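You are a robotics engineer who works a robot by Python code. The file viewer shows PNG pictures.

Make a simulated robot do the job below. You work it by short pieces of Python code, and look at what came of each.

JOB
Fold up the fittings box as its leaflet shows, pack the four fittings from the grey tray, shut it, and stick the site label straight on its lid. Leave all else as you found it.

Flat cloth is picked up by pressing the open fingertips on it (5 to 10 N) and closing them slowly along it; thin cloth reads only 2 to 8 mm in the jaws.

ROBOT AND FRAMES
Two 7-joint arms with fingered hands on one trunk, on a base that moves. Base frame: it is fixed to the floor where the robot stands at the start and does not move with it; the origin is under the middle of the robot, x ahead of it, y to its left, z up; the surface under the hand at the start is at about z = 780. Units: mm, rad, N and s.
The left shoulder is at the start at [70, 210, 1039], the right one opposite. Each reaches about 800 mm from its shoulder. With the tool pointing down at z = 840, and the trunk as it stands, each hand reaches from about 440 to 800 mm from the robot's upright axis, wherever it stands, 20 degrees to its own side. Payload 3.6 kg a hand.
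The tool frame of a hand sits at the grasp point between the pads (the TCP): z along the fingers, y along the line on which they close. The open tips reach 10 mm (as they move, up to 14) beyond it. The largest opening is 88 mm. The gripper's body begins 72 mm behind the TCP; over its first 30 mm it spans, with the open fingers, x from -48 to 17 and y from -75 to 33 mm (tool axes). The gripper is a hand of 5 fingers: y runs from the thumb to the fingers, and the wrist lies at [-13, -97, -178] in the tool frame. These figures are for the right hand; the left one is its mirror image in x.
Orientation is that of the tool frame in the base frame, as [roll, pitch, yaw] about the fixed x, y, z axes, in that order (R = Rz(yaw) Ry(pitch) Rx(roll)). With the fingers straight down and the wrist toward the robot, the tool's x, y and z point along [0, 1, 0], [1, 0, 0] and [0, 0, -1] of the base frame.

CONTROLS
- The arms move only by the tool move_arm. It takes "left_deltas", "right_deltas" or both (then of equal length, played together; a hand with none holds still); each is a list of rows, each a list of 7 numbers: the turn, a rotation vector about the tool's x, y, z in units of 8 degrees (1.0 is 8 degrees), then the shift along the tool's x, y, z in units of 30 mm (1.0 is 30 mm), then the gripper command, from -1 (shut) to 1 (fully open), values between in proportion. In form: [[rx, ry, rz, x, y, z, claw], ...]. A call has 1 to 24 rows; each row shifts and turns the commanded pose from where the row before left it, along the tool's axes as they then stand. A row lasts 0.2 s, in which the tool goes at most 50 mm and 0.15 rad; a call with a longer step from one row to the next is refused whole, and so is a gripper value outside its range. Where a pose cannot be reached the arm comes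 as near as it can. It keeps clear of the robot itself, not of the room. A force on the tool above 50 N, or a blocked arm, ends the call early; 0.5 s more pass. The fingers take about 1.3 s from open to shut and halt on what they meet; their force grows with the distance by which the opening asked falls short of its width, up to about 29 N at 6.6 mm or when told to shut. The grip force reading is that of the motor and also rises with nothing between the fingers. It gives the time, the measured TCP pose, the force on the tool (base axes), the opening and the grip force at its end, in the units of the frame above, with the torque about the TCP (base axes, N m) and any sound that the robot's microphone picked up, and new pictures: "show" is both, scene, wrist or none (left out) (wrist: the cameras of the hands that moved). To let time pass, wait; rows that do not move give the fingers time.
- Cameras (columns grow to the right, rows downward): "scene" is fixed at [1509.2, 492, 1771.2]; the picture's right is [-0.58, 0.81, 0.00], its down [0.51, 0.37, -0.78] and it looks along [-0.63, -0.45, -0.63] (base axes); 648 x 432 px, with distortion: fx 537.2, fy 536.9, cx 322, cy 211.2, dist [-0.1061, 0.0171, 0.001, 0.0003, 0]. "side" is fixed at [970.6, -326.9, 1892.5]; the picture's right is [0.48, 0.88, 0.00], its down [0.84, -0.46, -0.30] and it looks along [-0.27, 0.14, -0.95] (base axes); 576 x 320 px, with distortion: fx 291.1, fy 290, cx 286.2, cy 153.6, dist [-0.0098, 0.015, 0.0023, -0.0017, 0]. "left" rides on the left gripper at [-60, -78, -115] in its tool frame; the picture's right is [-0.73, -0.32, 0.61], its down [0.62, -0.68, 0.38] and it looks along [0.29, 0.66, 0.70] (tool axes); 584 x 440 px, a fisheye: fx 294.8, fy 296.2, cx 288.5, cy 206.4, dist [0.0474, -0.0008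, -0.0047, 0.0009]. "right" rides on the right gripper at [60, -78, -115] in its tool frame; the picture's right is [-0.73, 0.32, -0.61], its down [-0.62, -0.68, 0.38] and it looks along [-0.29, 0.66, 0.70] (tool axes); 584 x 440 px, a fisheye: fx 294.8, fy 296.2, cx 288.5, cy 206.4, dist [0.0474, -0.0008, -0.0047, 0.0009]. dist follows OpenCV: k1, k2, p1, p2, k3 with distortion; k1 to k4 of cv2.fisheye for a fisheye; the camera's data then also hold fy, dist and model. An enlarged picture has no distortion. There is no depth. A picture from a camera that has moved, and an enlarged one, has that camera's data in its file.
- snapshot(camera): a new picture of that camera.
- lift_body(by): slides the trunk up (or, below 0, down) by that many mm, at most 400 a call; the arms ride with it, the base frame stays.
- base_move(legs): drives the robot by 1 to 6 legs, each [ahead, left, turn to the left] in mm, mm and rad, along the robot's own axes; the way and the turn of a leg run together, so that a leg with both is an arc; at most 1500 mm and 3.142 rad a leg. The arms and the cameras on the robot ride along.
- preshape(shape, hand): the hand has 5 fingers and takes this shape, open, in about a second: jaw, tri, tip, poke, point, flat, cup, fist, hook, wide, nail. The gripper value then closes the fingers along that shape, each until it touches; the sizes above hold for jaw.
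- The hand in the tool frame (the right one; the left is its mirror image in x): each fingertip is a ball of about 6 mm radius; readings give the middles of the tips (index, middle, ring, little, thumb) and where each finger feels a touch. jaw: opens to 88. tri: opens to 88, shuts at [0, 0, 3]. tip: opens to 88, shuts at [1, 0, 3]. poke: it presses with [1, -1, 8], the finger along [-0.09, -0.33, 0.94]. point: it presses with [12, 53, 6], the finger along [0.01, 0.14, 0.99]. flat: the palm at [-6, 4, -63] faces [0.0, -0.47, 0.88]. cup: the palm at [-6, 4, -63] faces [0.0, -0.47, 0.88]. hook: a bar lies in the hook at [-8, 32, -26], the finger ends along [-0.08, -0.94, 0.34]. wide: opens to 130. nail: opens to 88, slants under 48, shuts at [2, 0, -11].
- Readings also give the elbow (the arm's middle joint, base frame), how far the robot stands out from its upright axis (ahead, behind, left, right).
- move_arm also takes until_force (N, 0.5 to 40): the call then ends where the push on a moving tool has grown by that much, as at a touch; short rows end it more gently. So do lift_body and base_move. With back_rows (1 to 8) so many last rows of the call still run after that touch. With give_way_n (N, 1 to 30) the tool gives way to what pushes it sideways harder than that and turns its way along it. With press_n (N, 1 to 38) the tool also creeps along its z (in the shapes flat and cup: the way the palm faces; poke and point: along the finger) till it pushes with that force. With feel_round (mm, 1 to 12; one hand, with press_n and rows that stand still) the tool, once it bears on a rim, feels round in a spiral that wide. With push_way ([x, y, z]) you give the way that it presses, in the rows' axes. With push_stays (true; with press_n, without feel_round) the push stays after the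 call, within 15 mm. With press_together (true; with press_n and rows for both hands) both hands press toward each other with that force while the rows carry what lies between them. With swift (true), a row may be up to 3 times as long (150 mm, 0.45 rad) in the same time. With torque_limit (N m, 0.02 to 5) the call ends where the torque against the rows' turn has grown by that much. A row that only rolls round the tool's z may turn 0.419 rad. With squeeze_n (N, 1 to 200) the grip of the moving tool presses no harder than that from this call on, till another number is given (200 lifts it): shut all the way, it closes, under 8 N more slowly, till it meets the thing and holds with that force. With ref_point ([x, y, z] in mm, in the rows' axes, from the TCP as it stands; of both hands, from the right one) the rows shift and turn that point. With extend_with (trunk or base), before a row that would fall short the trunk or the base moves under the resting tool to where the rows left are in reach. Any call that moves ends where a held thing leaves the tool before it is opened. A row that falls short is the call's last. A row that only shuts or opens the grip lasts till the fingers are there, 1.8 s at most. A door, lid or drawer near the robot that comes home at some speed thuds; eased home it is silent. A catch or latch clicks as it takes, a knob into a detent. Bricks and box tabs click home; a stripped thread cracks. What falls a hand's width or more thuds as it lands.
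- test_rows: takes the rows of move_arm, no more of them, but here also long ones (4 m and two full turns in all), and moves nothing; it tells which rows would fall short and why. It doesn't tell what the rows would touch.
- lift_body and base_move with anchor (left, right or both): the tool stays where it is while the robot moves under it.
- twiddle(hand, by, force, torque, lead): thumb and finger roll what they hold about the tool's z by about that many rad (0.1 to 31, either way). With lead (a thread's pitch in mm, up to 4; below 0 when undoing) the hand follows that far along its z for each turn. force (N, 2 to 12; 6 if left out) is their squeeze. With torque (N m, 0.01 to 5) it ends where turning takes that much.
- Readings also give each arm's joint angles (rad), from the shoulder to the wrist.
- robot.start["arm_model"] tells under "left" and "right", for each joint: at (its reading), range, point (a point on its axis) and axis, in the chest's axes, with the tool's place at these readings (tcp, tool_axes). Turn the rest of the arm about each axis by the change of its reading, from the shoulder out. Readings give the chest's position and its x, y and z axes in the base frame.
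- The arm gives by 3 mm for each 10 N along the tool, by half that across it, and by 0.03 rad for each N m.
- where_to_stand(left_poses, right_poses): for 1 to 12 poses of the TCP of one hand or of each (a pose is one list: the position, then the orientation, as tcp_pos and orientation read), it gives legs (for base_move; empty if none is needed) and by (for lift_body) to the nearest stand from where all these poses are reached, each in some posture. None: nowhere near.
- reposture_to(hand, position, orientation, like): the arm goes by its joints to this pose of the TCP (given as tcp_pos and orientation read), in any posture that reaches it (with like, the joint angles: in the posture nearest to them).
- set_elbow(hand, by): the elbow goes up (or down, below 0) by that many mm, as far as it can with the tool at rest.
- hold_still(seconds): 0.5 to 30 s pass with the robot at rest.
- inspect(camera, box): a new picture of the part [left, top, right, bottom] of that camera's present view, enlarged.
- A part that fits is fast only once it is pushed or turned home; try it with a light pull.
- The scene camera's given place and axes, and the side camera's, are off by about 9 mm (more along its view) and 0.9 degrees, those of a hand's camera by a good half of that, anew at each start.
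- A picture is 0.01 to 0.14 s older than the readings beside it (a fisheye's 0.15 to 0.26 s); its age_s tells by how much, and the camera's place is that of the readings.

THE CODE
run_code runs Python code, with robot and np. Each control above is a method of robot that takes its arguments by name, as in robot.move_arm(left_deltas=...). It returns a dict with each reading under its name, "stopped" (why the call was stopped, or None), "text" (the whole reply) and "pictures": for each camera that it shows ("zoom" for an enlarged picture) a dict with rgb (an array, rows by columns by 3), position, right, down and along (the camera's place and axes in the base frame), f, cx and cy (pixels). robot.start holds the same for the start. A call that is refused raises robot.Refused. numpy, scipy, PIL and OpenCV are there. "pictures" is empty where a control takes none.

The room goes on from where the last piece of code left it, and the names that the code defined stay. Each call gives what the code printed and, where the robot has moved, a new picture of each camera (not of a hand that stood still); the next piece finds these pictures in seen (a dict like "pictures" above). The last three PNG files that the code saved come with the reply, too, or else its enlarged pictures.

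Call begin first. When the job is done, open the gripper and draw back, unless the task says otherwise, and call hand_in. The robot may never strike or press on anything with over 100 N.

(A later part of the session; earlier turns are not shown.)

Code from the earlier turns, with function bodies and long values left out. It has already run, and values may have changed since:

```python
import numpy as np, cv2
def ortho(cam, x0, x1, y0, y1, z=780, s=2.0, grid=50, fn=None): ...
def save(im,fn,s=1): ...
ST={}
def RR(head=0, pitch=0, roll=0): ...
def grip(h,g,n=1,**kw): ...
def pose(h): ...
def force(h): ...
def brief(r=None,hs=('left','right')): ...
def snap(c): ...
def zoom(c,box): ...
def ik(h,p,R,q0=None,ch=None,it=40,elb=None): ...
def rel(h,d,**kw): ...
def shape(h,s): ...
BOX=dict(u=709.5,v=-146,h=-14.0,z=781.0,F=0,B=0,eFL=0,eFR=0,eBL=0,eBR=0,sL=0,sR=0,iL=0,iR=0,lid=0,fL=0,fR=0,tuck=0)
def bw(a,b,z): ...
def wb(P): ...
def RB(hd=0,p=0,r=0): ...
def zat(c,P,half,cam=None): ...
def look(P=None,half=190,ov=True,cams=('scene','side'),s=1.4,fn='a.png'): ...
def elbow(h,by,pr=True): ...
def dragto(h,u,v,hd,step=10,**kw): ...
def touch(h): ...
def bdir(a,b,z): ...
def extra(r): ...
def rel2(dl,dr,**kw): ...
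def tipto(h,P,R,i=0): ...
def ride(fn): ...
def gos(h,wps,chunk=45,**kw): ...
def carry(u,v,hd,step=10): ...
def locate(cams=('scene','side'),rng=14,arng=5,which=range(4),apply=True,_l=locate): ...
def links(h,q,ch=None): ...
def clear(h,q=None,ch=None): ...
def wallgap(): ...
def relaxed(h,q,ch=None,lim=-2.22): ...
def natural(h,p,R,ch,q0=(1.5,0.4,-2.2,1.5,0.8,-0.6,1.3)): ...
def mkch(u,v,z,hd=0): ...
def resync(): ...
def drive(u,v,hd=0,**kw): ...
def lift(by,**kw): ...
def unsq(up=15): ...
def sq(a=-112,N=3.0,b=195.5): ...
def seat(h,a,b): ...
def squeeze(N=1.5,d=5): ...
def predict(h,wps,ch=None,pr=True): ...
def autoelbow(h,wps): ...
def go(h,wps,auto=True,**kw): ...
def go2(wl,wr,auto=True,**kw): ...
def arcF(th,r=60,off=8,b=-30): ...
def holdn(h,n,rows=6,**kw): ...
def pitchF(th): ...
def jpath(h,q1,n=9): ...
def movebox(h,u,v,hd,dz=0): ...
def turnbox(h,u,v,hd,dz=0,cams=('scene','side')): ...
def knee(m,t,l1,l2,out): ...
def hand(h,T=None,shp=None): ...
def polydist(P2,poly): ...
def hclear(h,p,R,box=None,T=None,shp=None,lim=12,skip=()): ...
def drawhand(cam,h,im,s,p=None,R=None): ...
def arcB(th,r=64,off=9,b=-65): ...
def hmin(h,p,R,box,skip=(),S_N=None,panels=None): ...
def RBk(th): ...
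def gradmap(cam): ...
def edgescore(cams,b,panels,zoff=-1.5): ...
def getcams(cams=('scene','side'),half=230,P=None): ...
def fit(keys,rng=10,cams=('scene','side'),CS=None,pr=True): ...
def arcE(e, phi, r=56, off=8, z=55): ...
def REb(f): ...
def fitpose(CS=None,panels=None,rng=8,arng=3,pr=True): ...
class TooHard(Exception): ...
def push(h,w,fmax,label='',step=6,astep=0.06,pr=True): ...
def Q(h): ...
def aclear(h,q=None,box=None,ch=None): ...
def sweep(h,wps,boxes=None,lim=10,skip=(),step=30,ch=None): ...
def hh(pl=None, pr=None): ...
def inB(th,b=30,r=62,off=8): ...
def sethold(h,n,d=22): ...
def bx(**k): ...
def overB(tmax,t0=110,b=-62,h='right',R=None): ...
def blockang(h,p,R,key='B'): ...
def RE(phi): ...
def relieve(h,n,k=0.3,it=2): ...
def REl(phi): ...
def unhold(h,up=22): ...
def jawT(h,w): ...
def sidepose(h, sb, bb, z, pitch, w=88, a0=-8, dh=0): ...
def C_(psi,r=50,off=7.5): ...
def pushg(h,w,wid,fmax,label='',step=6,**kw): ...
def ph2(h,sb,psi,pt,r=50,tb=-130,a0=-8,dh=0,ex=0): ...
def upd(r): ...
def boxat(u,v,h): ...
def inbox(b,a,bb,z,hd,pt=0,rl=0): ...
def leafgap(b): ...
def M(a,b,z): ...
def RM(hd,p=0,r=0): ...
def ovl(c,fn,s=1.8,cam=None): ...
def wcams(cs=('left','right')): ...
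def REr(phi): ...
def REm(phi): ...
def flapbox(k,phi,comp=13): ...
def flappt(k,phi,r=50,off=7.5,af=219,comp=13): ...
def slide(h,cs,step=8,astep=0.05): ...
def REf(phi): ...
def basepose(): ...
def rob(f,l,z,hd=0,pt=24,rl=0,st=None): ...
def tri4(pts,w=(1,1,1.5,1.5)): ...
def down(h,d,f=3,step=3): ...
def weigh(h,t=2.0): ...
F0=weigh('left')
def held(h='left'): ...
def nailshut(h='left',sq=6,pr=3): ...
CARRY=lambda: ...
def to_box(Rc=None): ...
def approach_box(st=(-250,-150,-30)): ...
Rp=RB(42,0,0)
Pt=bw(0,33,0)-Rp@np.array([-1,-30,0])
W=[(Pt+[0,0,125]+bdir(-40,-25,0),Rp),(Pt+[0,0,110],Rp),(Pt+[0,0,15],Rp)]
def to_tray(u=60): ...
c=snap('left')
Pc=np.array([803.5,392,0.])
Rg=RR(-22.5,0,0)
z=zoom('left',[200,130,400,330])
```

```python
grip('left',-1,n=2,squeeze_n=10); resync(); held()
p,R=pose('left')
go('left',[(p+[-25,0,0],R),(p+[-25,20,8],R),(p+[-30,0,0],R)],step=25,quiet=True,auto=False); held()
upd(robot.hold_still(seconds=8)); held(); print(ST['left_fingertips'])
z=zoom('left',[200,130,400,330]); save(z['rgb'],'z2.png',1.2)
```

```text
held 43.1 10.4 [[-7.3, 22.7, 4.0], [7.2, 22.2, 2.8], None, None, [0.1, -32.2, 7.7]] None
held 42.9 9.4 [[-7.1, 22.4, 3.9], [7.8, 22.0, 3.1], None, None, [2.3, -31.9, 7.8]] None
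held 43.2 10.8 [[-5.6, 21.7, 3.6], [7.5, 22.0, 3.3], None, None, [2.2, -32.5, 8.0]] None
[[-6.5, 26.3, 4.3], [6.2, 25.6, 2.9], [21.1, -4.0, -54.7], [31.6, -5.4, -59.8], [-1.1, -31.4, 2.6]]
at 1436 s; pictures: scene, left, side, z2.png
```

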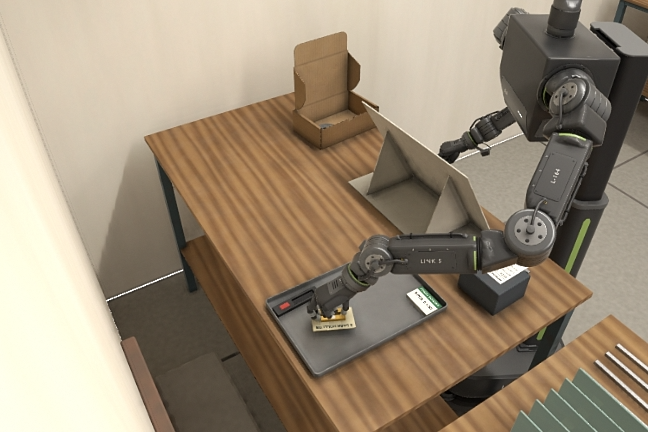

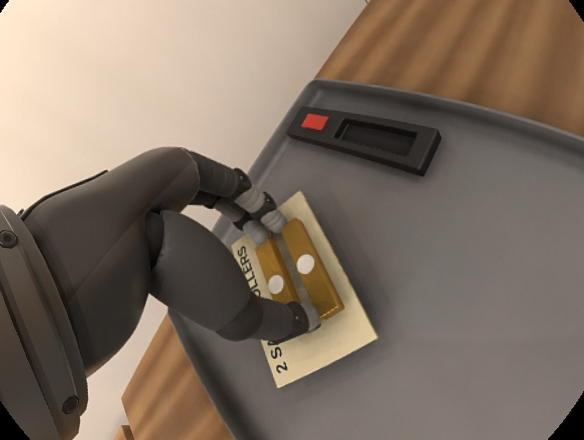

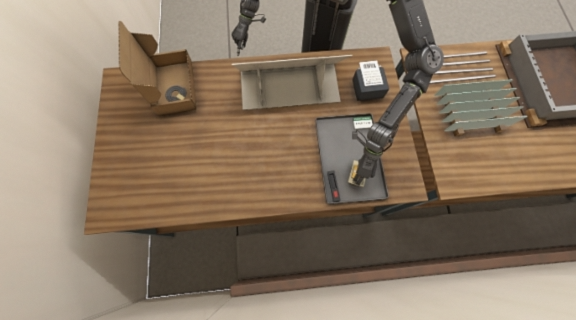

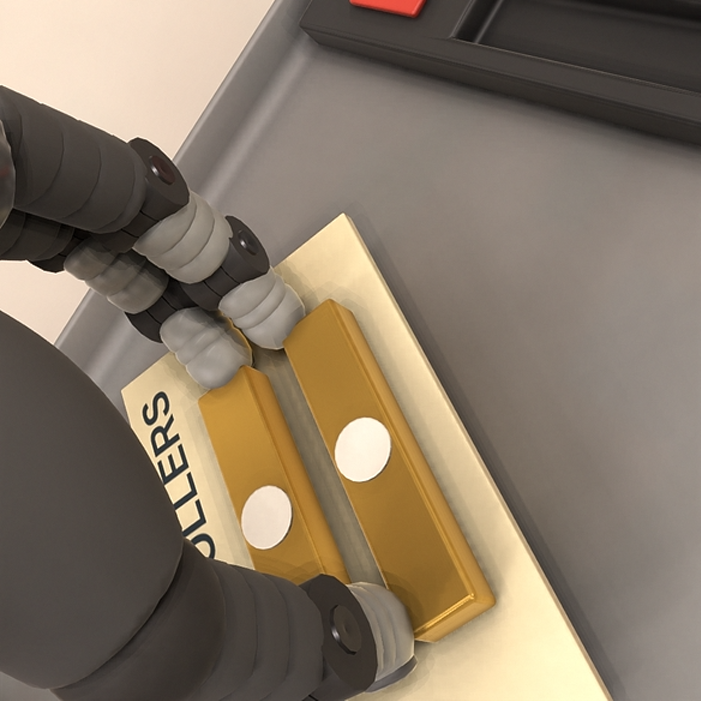

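```python
to_box(RR(-35,0,0)); approach_box()
Rp=RB(10,0,0); Pt=bw(3,-50,0)-Rp@np.array([8.5,-3,0])
W=[(Pt+[0,0,135]+bdir(-70,0,0),RB(25,0,0)),(Pt+[0,0,120],Rp),(Pt+[0,0,30],Rp)]
sweep('left',W,lim=22)
```

```text
held 43.2 10.2 [[-6.1, 22.1, 4.0], [7.5, 21.7, 2.8], None, None, [2.1, -32.3, 7.1]] None
STOPPED: stopped in row 2 (left hand): the held thing left the tool; the commanded pose is now the measured one
left [771.22 394.12 850.3 ] hpr [-22.8   -0.09   0.4 ] F [-0.35  0.06 -0.2 ] w 17.7 gf 0.0 elb [ 463.  623. 1081.]
   err [ 193.48 -136.07  -74.7 ] ang 12.2
held 17.7 0.0 None stopped in row 2 (left hand): the held thing left the tool; the commanded pose is now the measured one
Traceback (most recent call last):
  File "code192", line 1, in <module>
    to_box(RR(-35,0,0)); approach_box()
    ~~~~~~^^^^^^^^^^^^^
  File "code186", line 6, in to_box
    go('left',W,quiet=True,auto=False,step=15,astep=0.06); held(); print(Q('left'),clear('left'))
                                                           ~~~~^^
  File "code181", line 3, in held
    if ST[h+'_gripper_force']<3 or not ST.get(h+'_touch'): raise TooHard('lost')
                                                           ^^^^^^^^^^^^^^^^^^^^^
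TooHard: lost
at 1438 s; pictures: scene, left, side
```

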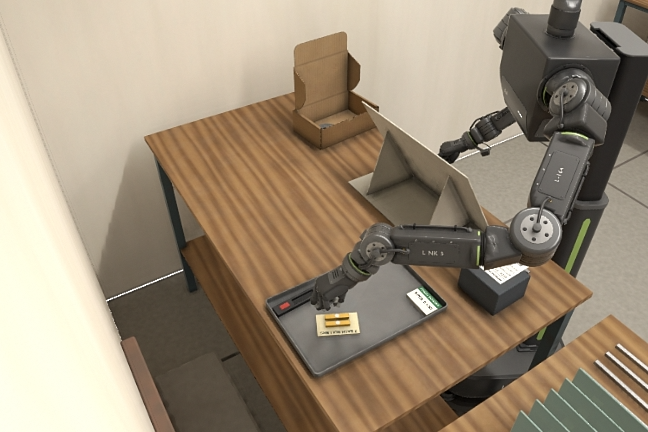

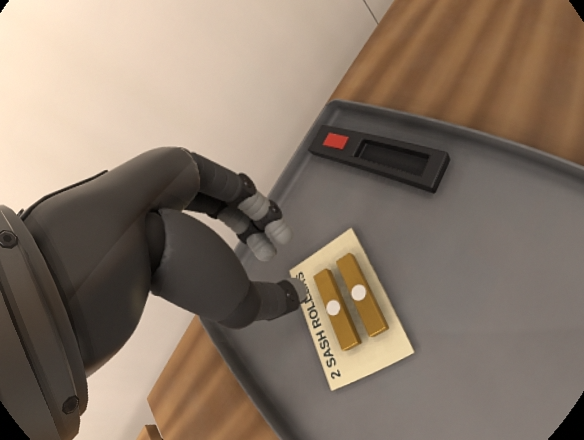

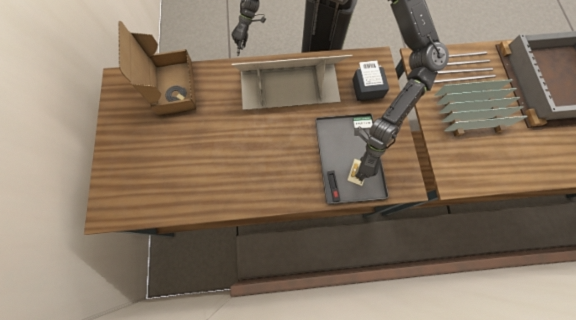

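```python
resync(); grip('left',70/44-1,n=3,squeeze_n=14); upd(robot.hold_still(seconds=0.5))
c=snap('left'); ortho(c,690,840,315,465,z=799,s=5,grid=10,fn='o1.png')
for P in [(660,385,797),(720,385,797),(680,310,795)]:
    for sgn in (1,-1):
        q=np.array(ST['left_joint angles'])
        for hd in ([-20,0,20,35,50] if sgn>0 else [-40,-60,-75,-90,-100,-112]):
            q,e=ik('left',np.array(P,float),RR(hd,0,0),q,it=120); print(P,hd,np.round(q,2),round(e,3),clear('left',q)['leaf'])
```

```text
(660, 385, 797) -20 [ 0.37  0.98 -0.81  1.71  0.42 -0.9   0.97] 0.0 112
(660, 385, 797) 0 [ 0.35  0.86 -0.75  1.72  0.25 -1.18  1.27] 0.0 92
(660, 385, 797) 20 [ 0.53  0.84 -0.96  1.67  0.26 -1.41  1.65] 0.001 83
(660, 385, 797) 35 [ 1.1   0.85 -1.74  1.6   0.62 -1.41  2.19] 0.0 89
(660, 385, 797) 50 [ 1.31  0.73 -2.03  1.5   0.9  -1.41  2.46] 0.0 98
(660, 385, 797) -40 [ 0.42  1.04 -0.86  1.65  0.74 -0.67  0.48] 0.0 137
(660, 385, 797) -60 [ 0.57  1.08 -1.02  1.53  1.29 -0.56 -0.23] 0.0 160
(660, 385, 797) -75 [ 0.61  1.04 -1.02  1.41  1.64 -0.67 -0.77] 0.0 164
(660, 385, 797) -90 [ 0.64  0.98 -0.98  1.28  1.8  -0.87 -1.16] 0.0 152
(660, 385, 797) -100 [ 0.68  0.93 -0.98  1.18  1.84 -1.01 -1.37] 0.0 143
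(660, 385, 797) -112 [ 0.75  0.86 -0.99  1.05  1.85 -1.18 -1.59] 0.0 131
(720, 385, 797) -20 [ 0.51  0.89 -0.82  1.46  0.56 -0.83  0.77] 0.001 138
(720, 385, 797) 0 [ 0.49  0.8  -0.75  1.47  0.33 -1.08  1.13] 0.0 116
(720, 385, 797) 20 [ 0.51  0.68 -0.71  1.42  0.2  -1.33  1.39] 0.0 97
(720, 385, 797) 35 [ 0.81  0.74 -1.19  1.34  0.43 -1.41  1.82] 0.0 103
(720, 385, 797) 50 [ 1.13  0.69 -1.68  1.22  0.77 -1.41  2.17] 0.001 100
(720, 385, 797) -40 [ 0.57  0.94 -0.88  1.37  0.96 -0.65  0.19] 0.0 149
(720, 385, 797) -60 [ 0.65  0.93 -0.93  1.22  1.47 -0.67 -0.55] 0.0 144
(720, 385, 797) -75 [ 0.69  0.86 -0.89  1.06  1.69 -0.84 -1.01] 0.0 133
(720, 385, 797) -90 [ 0.77  0.78 -0.87  0.86  1.77 -1.06 -1.37] 0.0 114
(720, 385, 797) -100 [ 0.84  0.7  -0.89  0.68  1.78 -1.2  -1.6 ] 0.0 98
(720, 385, 797) -112 [ 1.    0.54 -0.92  0.3   1.76 -1.38 -1.94] 0.001 66
(680, 310, 795) -20 [ 0.53  0.75 -0.87  1.54  0.38 -0.99  0.92] 0.001 91
(680, 310, 795) 0 [ 0.52  0.64 -0.81  1.52  0.2  -1.24  1.22] 0.0 71
(680, 310, 795) 20 [ 0.78  0.66 -1.19  1.44  0.33 -1.41  1.72] 0.0 70
(680, 310, 795) 35 [ 1.15  0.6  -1.74  1.34  0.7  -1.41  2.15] 0.0 81
(680, 310, 795) 50 [ 1.28  0.49 -1.98  1.21  0.98 -1.41  2.38] 0.0 79
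(680, 310, 795) -40 [ 0.57  0.82 -0.91  1.49  0.68 -0.77  0.46] 0.0 110
(680, 310, 795) -60 [ 0.68  0.86 -1.03  1.38  1.16 -0.65 -0.16] 0.0 128
(680, 310, 795) -75 [ 0.73  0.83 -1.04  1.25  1.5  -0.73 -0.68] 0.0 124
(680, 310, 795) -90 [ 0.77  0.76 -1.01  1.1   1.68 -0.9  -1.1 ] 0.0 109
(680, 310, 795) -100 [ 0.81  0.7  -1.    0.97  1.75 -1.04 -1.33] 0.0 97
(680, 310, 795) -112 [ 0.88  0.62 -1.01  0.8   1.78 -1.2  -1.58] 0.001 80
at 1441 s; pictures: scene, left, side, o1.png
```

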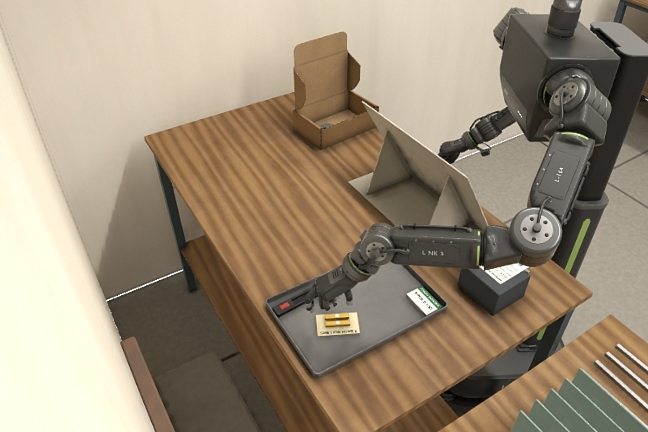

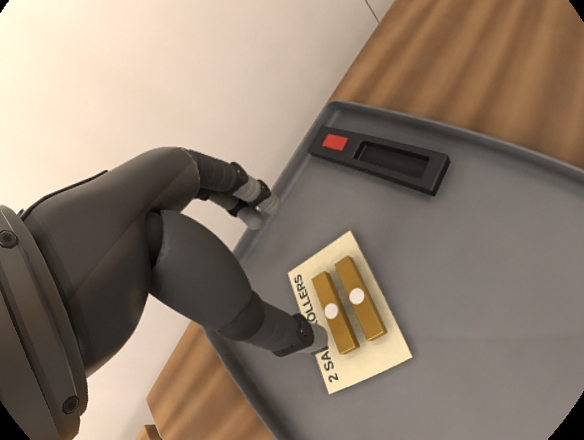

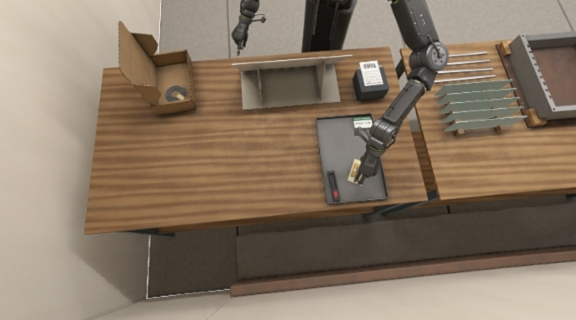

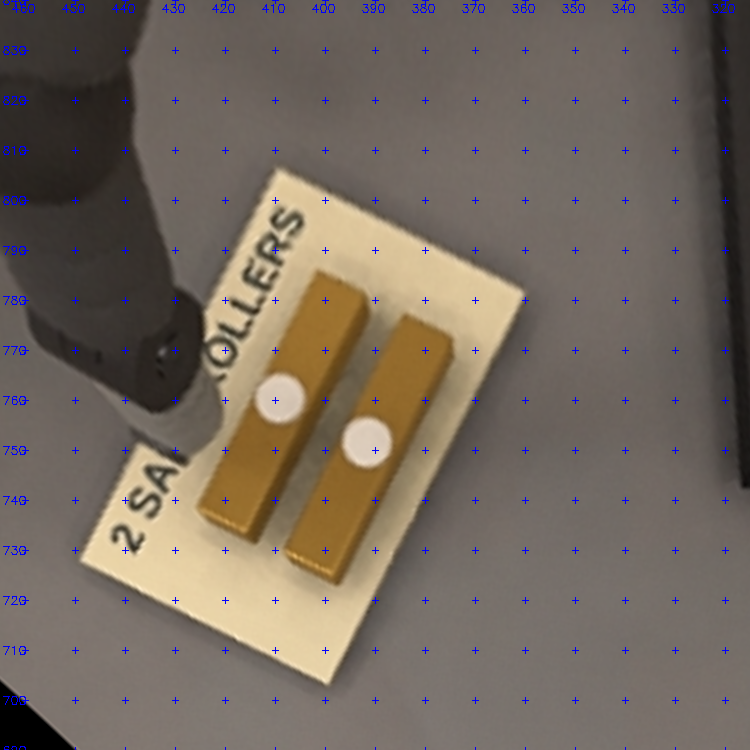

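```python
Pc=np.array([756,400.5,0.]); Rg=RR(-27,0,0)
go('left',[(Pc+[0,0,815],Rg)],quiet=True,auto=False,step=10)
down('left',24,f=2.5,step=2)
rel('left',(0,0,1),quiet=True,auto=False)
grip('left',-1,n=5,squeeze_n=6); resync(); held()
z=pose('left')[0][2]+0.5
go('left',[(np.array([718,393,z]),RR(-8,0,0)),(np.array([680,385,z]),RR(10,0,0))],quiet=True,auto=False,step=8,astep=0.05); held(); print(force('left'))
grip('left',68/44-1,n=3); resync()
rel('left',(0,0,40),step=8,quiet=True,auto=False)
shape('left','jaw'); grip('left',48/44-1,n=3)
Rg=RR(-80,0,0); go('left',[(np.array([680,390,850.]),Rg)],quiet=True,auto=False,astep=0.1); upd(robot.hold_still(seconds=0.6)); print(Q('left'),ST['left_fingertips'])
c=snap('left'); ortho(c,605,755,315,465,z=799,s=5,grid=10,fn='o1.png')
```

```text
down stopped in row 12 (left hand): the force on the tool changed by as much as was asked; the commanded pose now lies on the row's line, as far along as the tool got tcp [756.4 400.4 797.4] F [-0.5  1.2  0.8] tipz [793.1 794.7 844.4 849.6 794.4] [None, [11.0, 41.5, 9.7], None, None, None]
held 52.1 5.6 [[-7.0, 24.8, 2.5], [8.4, 24.7, 3.9], None, None, [-1.0, -30.4, 3.1]] None
held 51.8 5.4 [[-6.7, 24.4, 2.6], [7.0, 25.4, 3.1], None, None, [0.1, -30.6, 2.6]] None
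[ 0.25 -0.33 -0.3 ]
[0.58, 1.04, -0.8, 1.42, 1.64, -0.89, -0.87] [[-4.9, 30.1, 4.4], [8.8, 30.2, 4.2], [23.3, 31.4, 0.4], [36.5, 32.4, -9.3], [-0.1, -30.5, 3.1]]
at 1460 s; pictures: scene, left, side, o1.png
```

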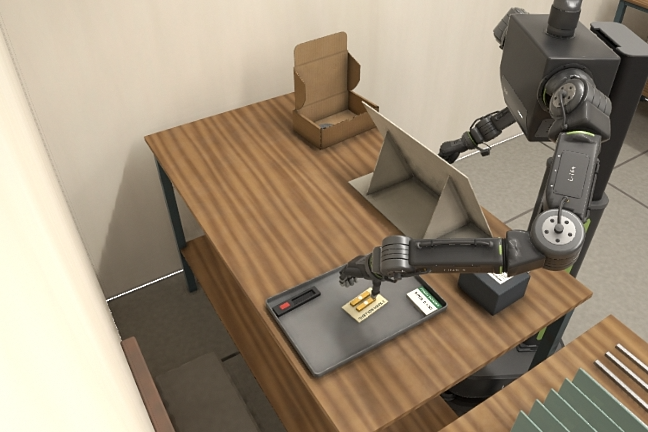

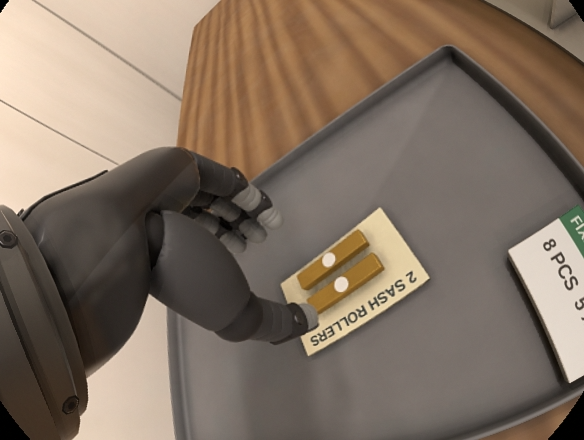

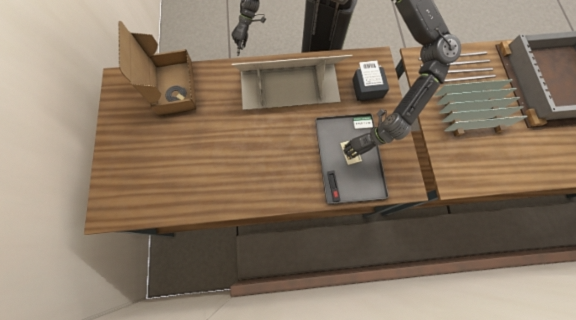

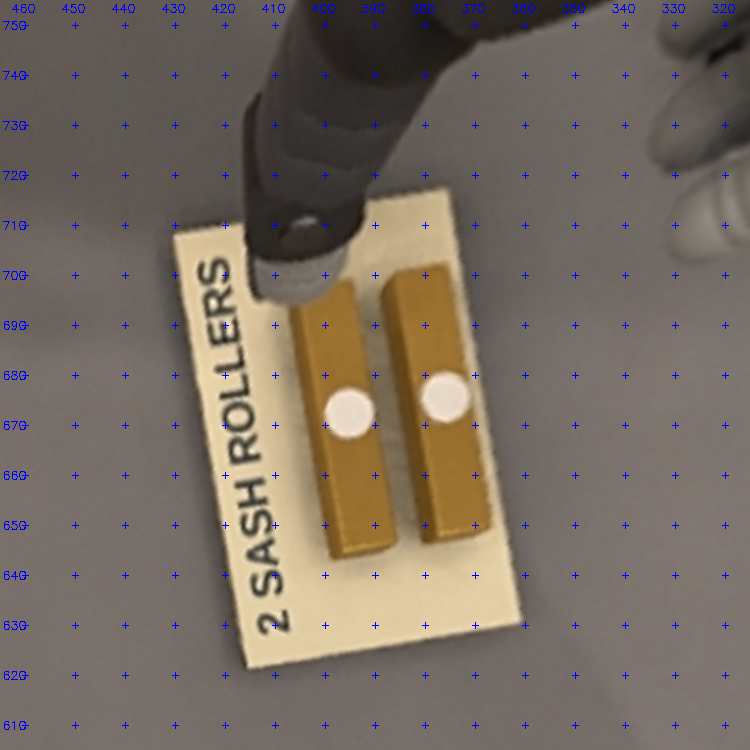

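```python
shape('left','tri'); grip('left',44/44-1,n=3)
Pc=np.array([675,385.5,0.]); Rg=RR(-80.5,0,0)
go('left',[(Pc+[0,0,815],Rg)],quiet=True,auto=False,step=10)
down('left',24,f=2.5,step=2)
grip('left',-1,n=5,squeeze_n=12); resync(); held(); print(ST['left_fingertips'],force('left'))
rel('left',(0,0,18),step=4,quiet=True,auto=False); held()
p,R=pose('left')
go('left',[(p+[-20,0,0],R),(p+[0,20,6],RR(-65,0,0)),(p+[0,0,0],RR(-50,0,0))],step=25,quiet=True,auto=False); held()
upd(robot.hold_still(seconds=8)); held(); print(ST['left_fingertips'])
z=zat('scene',np.array([675,385,815.]),75); save(z['rgb'],'z0.png',1.3)
z=zoom('left',[200,150,400,350]); save(z['rgb'],'z2.png',1.2)
```

```text
down stopped in row 11 (left hand): the force on the tool changed by as much as was asked; the commanded pose now lies on the row's line, as far along as the tool got tcp [675.2 386.2 796.4] F [-0.  -0.4  0.1] tipz [792.9 792.9 842.7 849.2 795.1] None
held 25.3 12.1 [[-7.6, 15.4, 3.7], [7.5, 15.7, 2.7], None, None, [-0.3, -16.8, 4.8]] None
[[-7.1, 18.2, 3.2], [8.3, 20.2, 2.9], [21.3, -6.0, -50.8], [29.2, -6.3, -57.1], [-0.7, -19.8, 3.0]] [ 0.22 -0.01  1.  ]
held 25.0 12.1 [[-8.1, 16.3, 3.6], [8.2, 16.2, 2.0], None, None, [-0.1, -16.2, 3.4]] None
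held 24.3 12.1 [[-8.4, 17.0, 3.6], [7.8, 16.2, 2.8], None, None, [0.8, -16.1, 2.9]] None
held 24.9 11.7 [[-6.4, 15.4, 3.7], [7.1, 15.6, 3.2], None, None, [1.4, -17.1, 3.7]] None
[[-7.7, 19.7, 3.3], [6.4, 18.8, 3.0], [22.3, -4.1, -54.4], [31.2, -3.2, -59.3], [1.5, -19.5, 3.6]]
at 1480 s; pictures: scene, left, side, z0.png, z2.png
```

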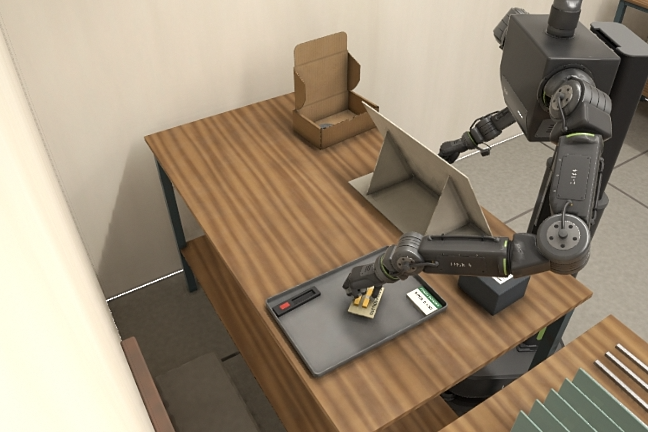

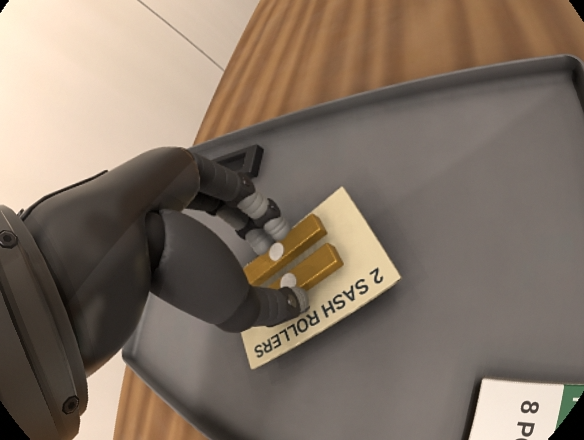

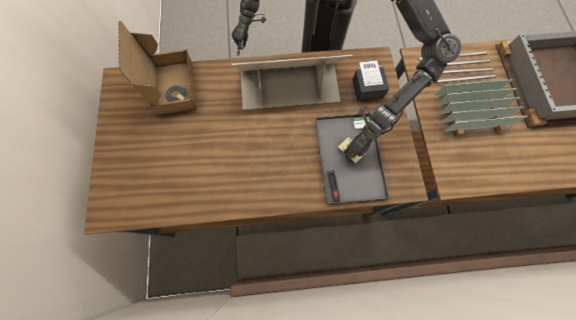

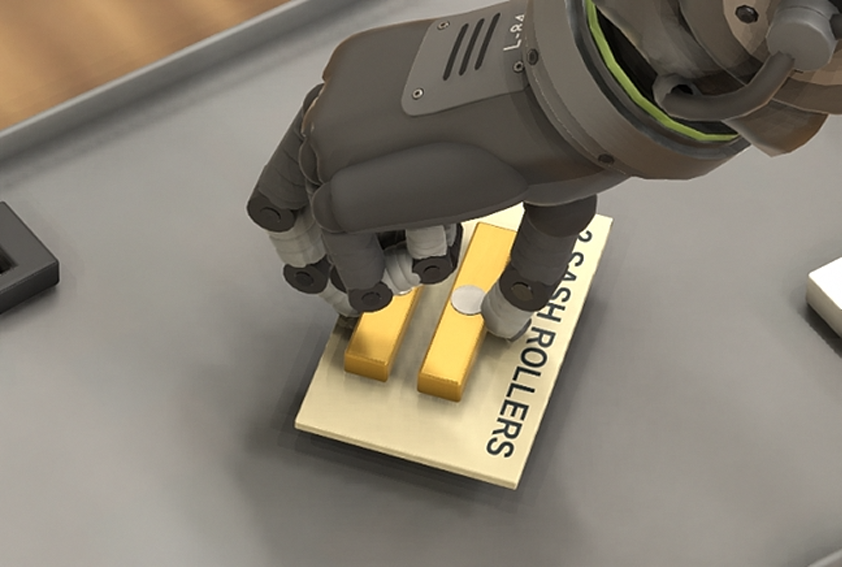

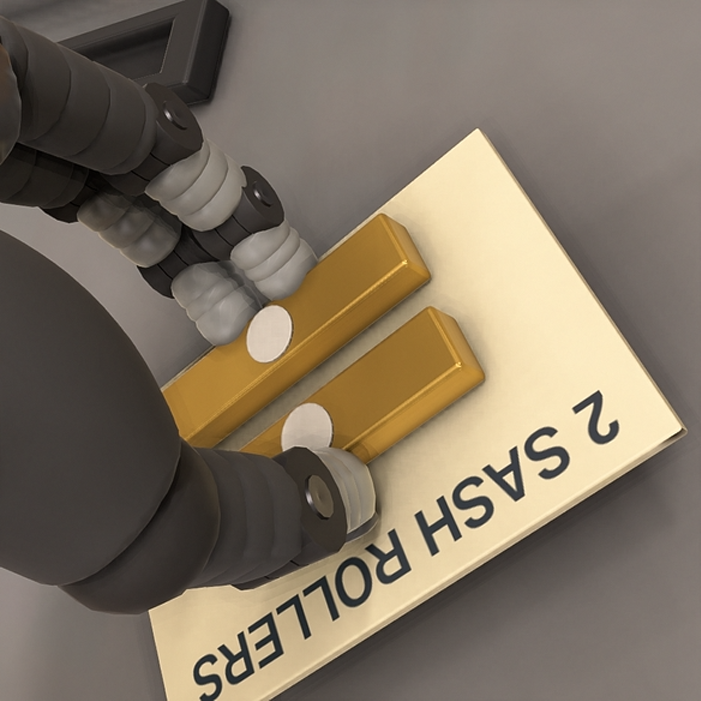

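```python
to_box(RR(-40,0,0)); approach_box()
zd=zat('side',bw(0,0,20),170); ortho(zd,170,450,-440,-200,z=788,s=3,grid=20,fn='o1.png')
print(BOX['u'],BOX['v'],BOX['h'])
```

```text
held 25.5 12.1 [[-7.2, 16.3, 2.6], [6.8, 15.3, 2.9], None, None, [-1.1, -16.6, 3.0]] None
held 24.6 11.8 [[-8.1, 15.1, 2.7], [6.1, 14.8, 2.8], None, None, [-0.4, -16.9, 3.4]] None
[0.34, 1.88, -1.03, 2.17, 0.83, -0.28, 0.79] {'leaf': 134, 'wall': 1165, 'table': 230}
base T [-396.33  339.42] hd -29.2 None {'leaf': 204, 'wall': 1160, 'table': 249} {'leaf': 641, 'wall': 666, 'table': 620} 691
held 24.6 12.5 [[-7.8, 15.3, 3.2], [7.3, 15.6, 3.2], None, None, [0.1, -16.9, 3.2]] None
base T [-398.64 -143.39] hd -28.9 None {'leaf': 168, 'wall': 680, 'table': 251} {'leaf': 787, 'wall': 185, 'table': 626} 209
held 24.6 11.6 [[-7.9, 15.6, 2.3], [6.5, 14.4, 3.7], None, None, [0.2, -17.5, 3.7]] None
held 24.6 11.8 [[-8.2, 14.8, 2.4], [6.9, 14.4, 2.9], None, None, [-0.1, -16.8, 2.9]] None
base T [-248.15 -147.37] hd -29.4 None {'leaf': 113, 'wall': 538, 'table': 230} {'leaf': 663, 'wall': 177, 'table': 476} 204
held 23.9 11.8 [[-7.1, 15.9, 4.7], [7.1, 16.2, 3.9], None, None, [0.0, -15.8, 2.9]] None
pose [ 309.4  -321.    -83.37] [np.float64(69.8), np.float64(69.8), np.float64(66.9)]
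309.39947005153823 -321.00229669633757 -83.36844114456225
at 1497 s; pictures: scene, right, left, side, o1.png
```

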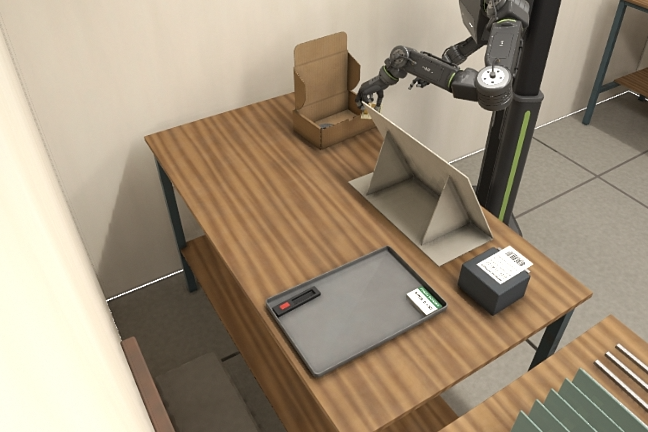

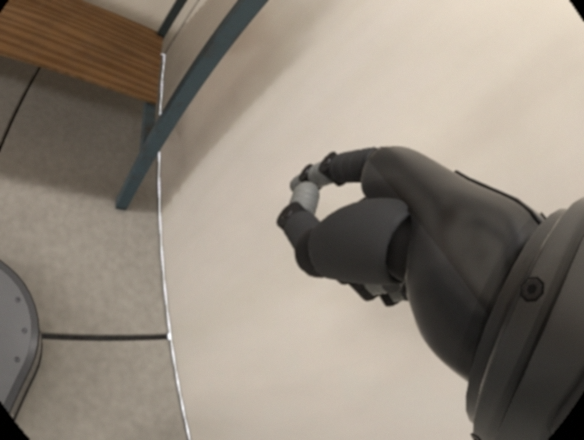

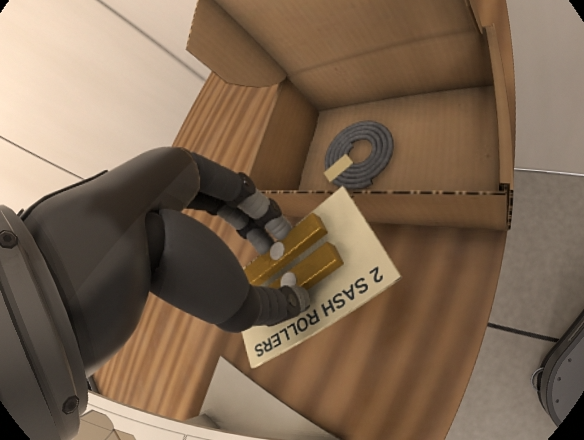

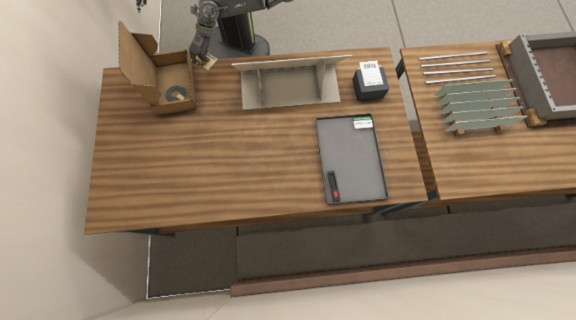

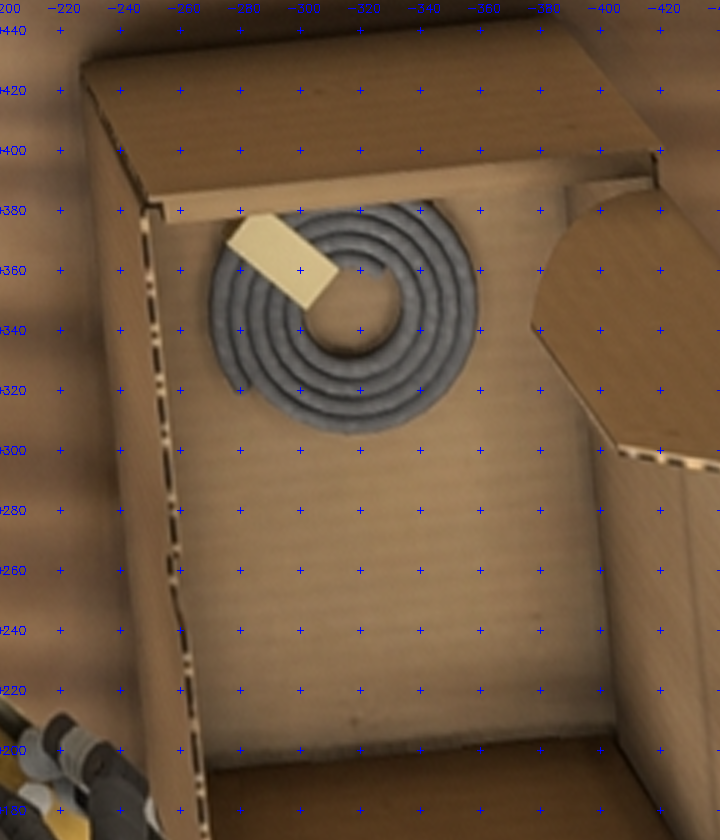

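```python
Rp=RB(2,0,0); Pt=bw(-20,-54,0)-Rp@np.array([0,-7.5,0])
W=[(Pt+[0,0,135]+bdir(-70,0,0),RB(22,0,0)),(Pt+[0,0,115],Rp),(Pt+[0,0,32],Rp)]
sweep('left',W,lim=18)
go('left',W,quiet=True,auto=False,step=12,astep=0.06); held()
down('left',26,f=2,step=2)
rel('left',(0,0,0.7),quiet=True,auto=False)
grip('left',42/44-1,n=4); resync()
rel('left',(0,0,20),step=4,quiet=True,auto=False)
go('left',[W[1],(Pt+[0,0,135]+bdir(-100,0,0),RB(30,0,0))],quiet=True,auto=False,step=18)
zd=zat('side',bw(0,0,20),170); ortho(zd,170,450,-440,-200,z=788,s=3,grid=20,fn='o1.png')
```

```text
0 [0.69, 0.92, -0.96, 2.05, 0.82, -1.07, 0.44] e0.000 [136, 461, 221] (173, 'fR') {}
1 [0.83, 0.71, -1.06, 1.74, 1.07, -0.99, -0.05] e0.000 [132, 391, 201] (118, 'fR') {}
2 [0.73, 0.65, -1.11, 1.56, 1.03, -0.82, -0.16] e0.000 [113, 391, 118] (85, 'F') {}
held 25.1 11.7 [[-7.0, 15.6, 3.1], [7.4, 16.6, 3.3], None, None, [0.3, -16.8, 3.3]] None
down stopped in row 11 (left hand): the force on the tool changed by as much as was asked; the commanded pose now lies on the row's line, as far along as the tool got tcp [ 252.7 -315.7  795.9] F [0.7 0.5 0.3] tipz [793.3 793.5 850.4 855.3 794.1] [[-7.5, 15.0, 2.8], [6.1, 16.0, 3.2], None, None, [-0.5, -15.9, 2.0]]
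at 1511 s; pictures: scene, left, side, o1.png
```

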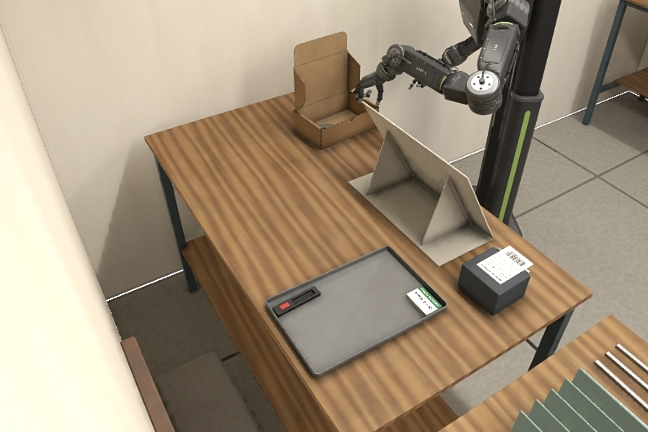

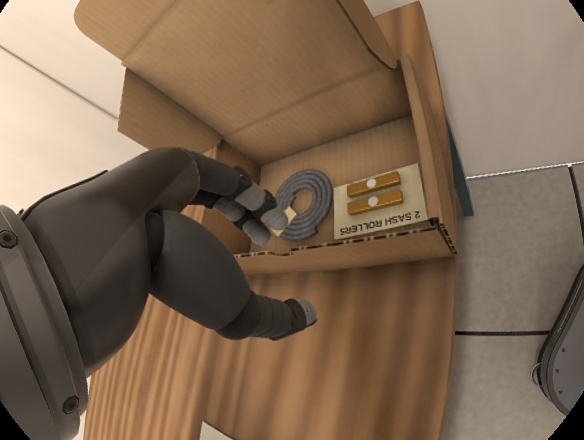

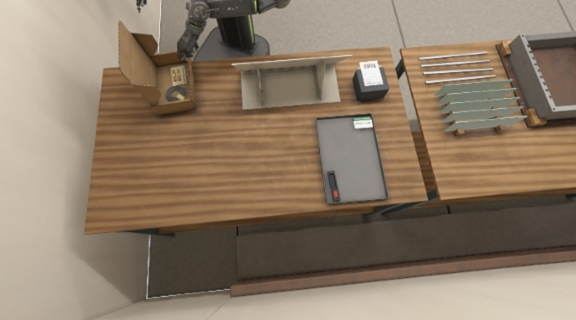

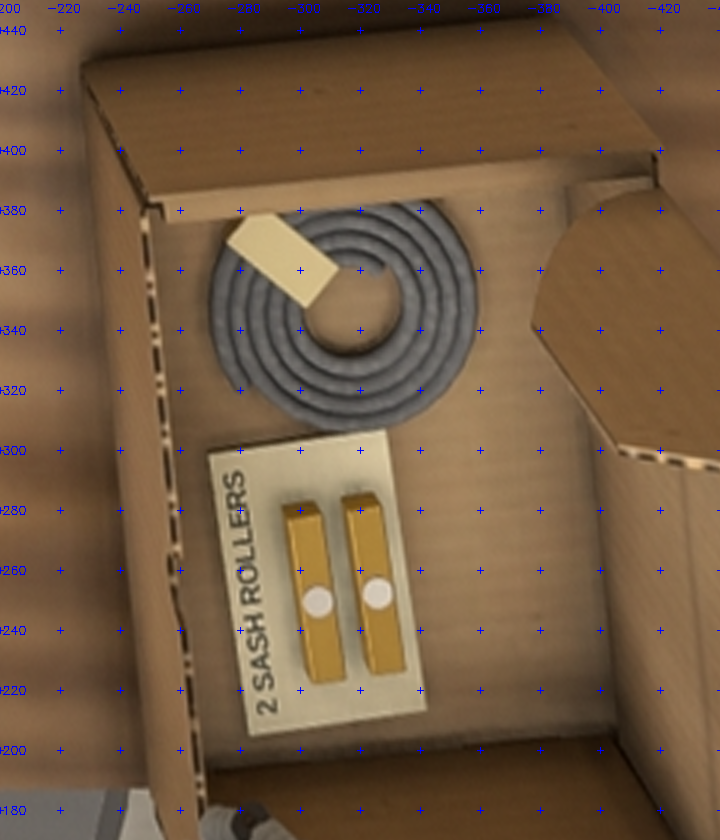

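```python
to_tray()
shape('left','tip'); grip('left',28/44-1,n=3)
Rg=RR(0,0,0)
go('left',[(np.array([700,440,900.]),RR(-20,0,0)),(np.array([754,312,850.]),Rg)],quiet=True,auto=False,step=20); upd(robot.hold_still(seconds=0.6)); print(Q('left'),clear('left'),ST['left_fingertips'])
c=snap('left'); ortho(c,725,885,240,380,z=795,s=5,grid=10,fn='o1.png')
z=zat('scene',np.array([790,300,790.]),110); ortho(z,725,885,240,380,z=795,s=5,grid=10,fn='o2.png')
```

```text
base T [-403.49 -146.27] hd -29.5 None {'leaf': 256, 'wall': 498, 'table': 254} {'leaf': 796, 'wall': 185, 'table': 636} 202
[0.3, 1.85, -0.99, 2.17, 0.69, -0.34, 1.01]
base T [-403.79  346.74] hd -29.1 None {'leaf': 207, 'wall': 1168, 'table': 246} {'leaf': 650, 'wall': 674, 'table': 630} 697
base T [-61.54 346.44] hd -29.2 None {'leaf': 109, 'wall': 1165, 'table': 225} {'leaf': 313, 'wall': 670, 'table': 287} 697
base T [ 59.18 341.12] hd -29.3 None {'leaf': 128, 'wall': 1165, 'table': 224} {'leaf': 200, 'wall': 671, 'table': 167} 693
[0.71, 0.65, -0.79, 1.35, 0.36, -1.22, 1.05] {'leaf': 85, 'wall': 963, 'table': 157} [[0.1, 20.0, 3.1], [7.1, -3.0, -40.4], [21.1, -6.1, -47.2], [31.4, -7.4, -51.2], [0.0, -21.1, 2.0]]
at 1531 s; pictures: scene, right, left, side, o1.png, o2.png
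```

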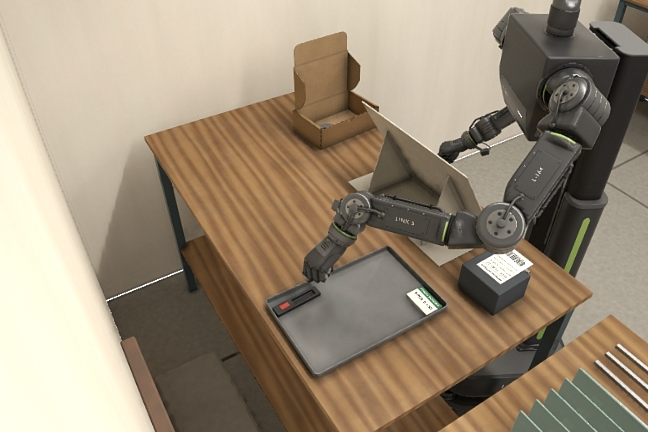

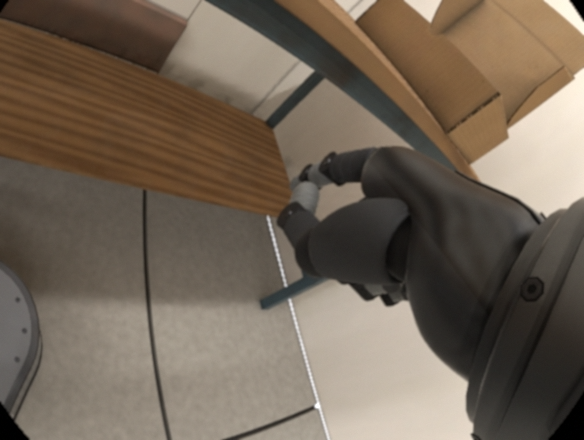

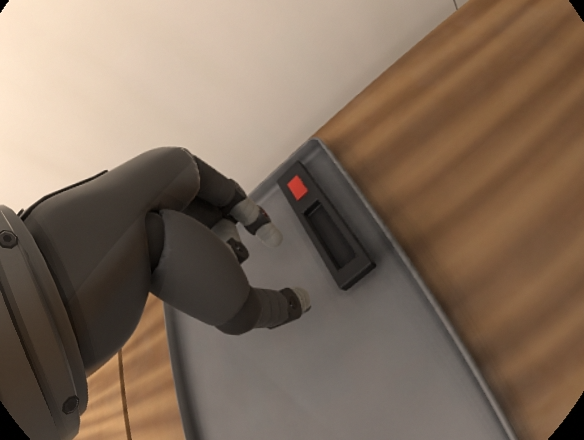

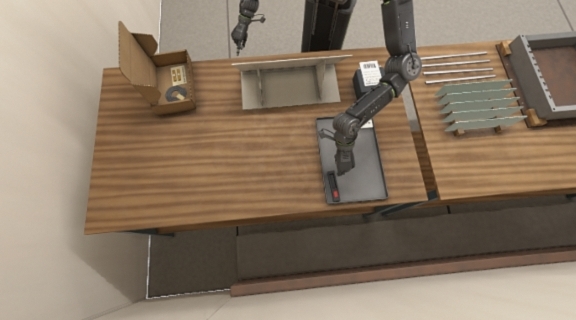

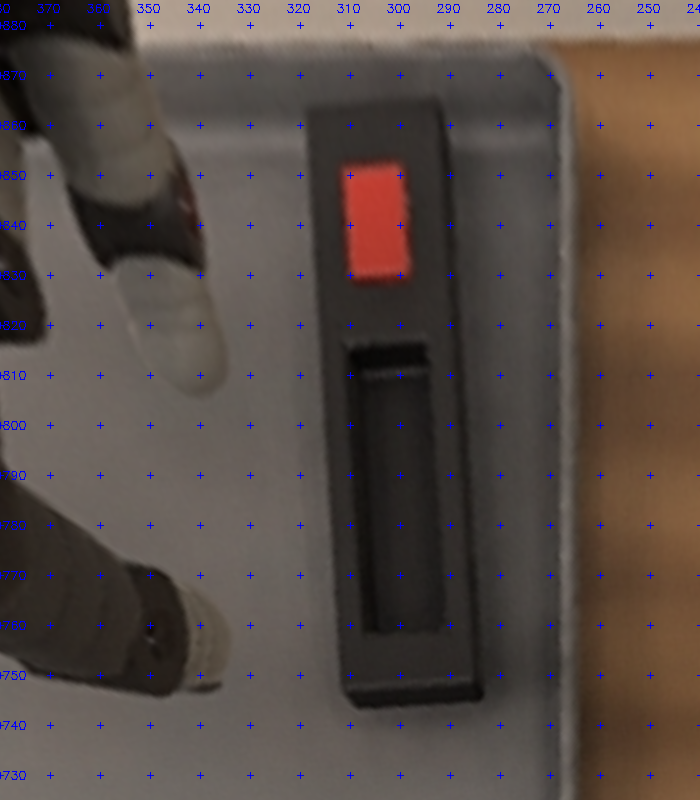

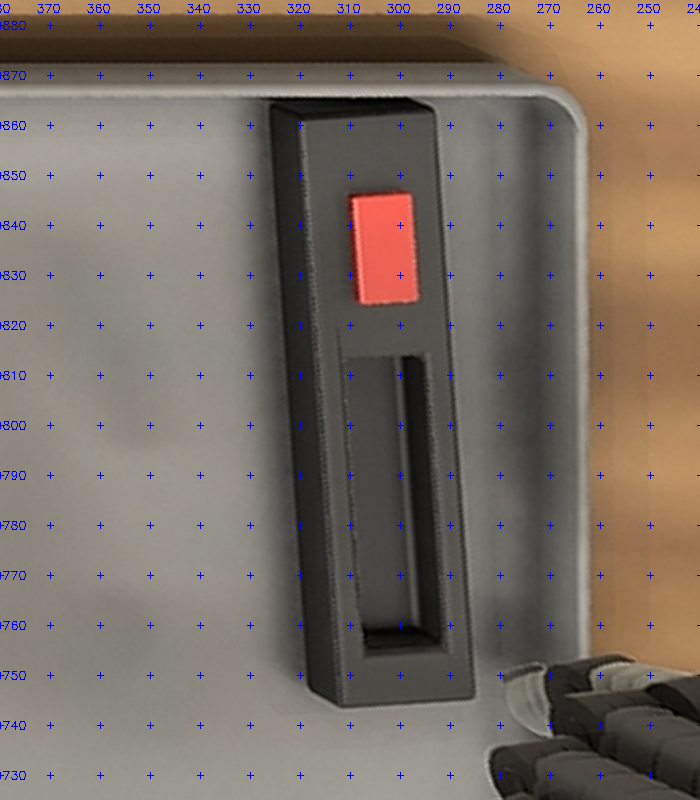

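```python
import inspect as _i
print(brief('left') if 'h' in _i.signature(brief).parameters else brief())
```

```text
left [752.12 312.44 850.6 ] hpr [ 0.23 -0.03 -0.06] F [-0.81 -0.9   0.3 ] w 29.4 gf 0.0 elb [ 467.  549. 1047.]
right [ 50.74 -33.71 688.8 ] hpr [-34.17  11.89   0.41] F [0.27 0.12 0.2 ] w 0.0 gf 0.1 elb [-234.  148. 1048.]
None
at 1531 s; pictures: none, as the robot has not moved
```

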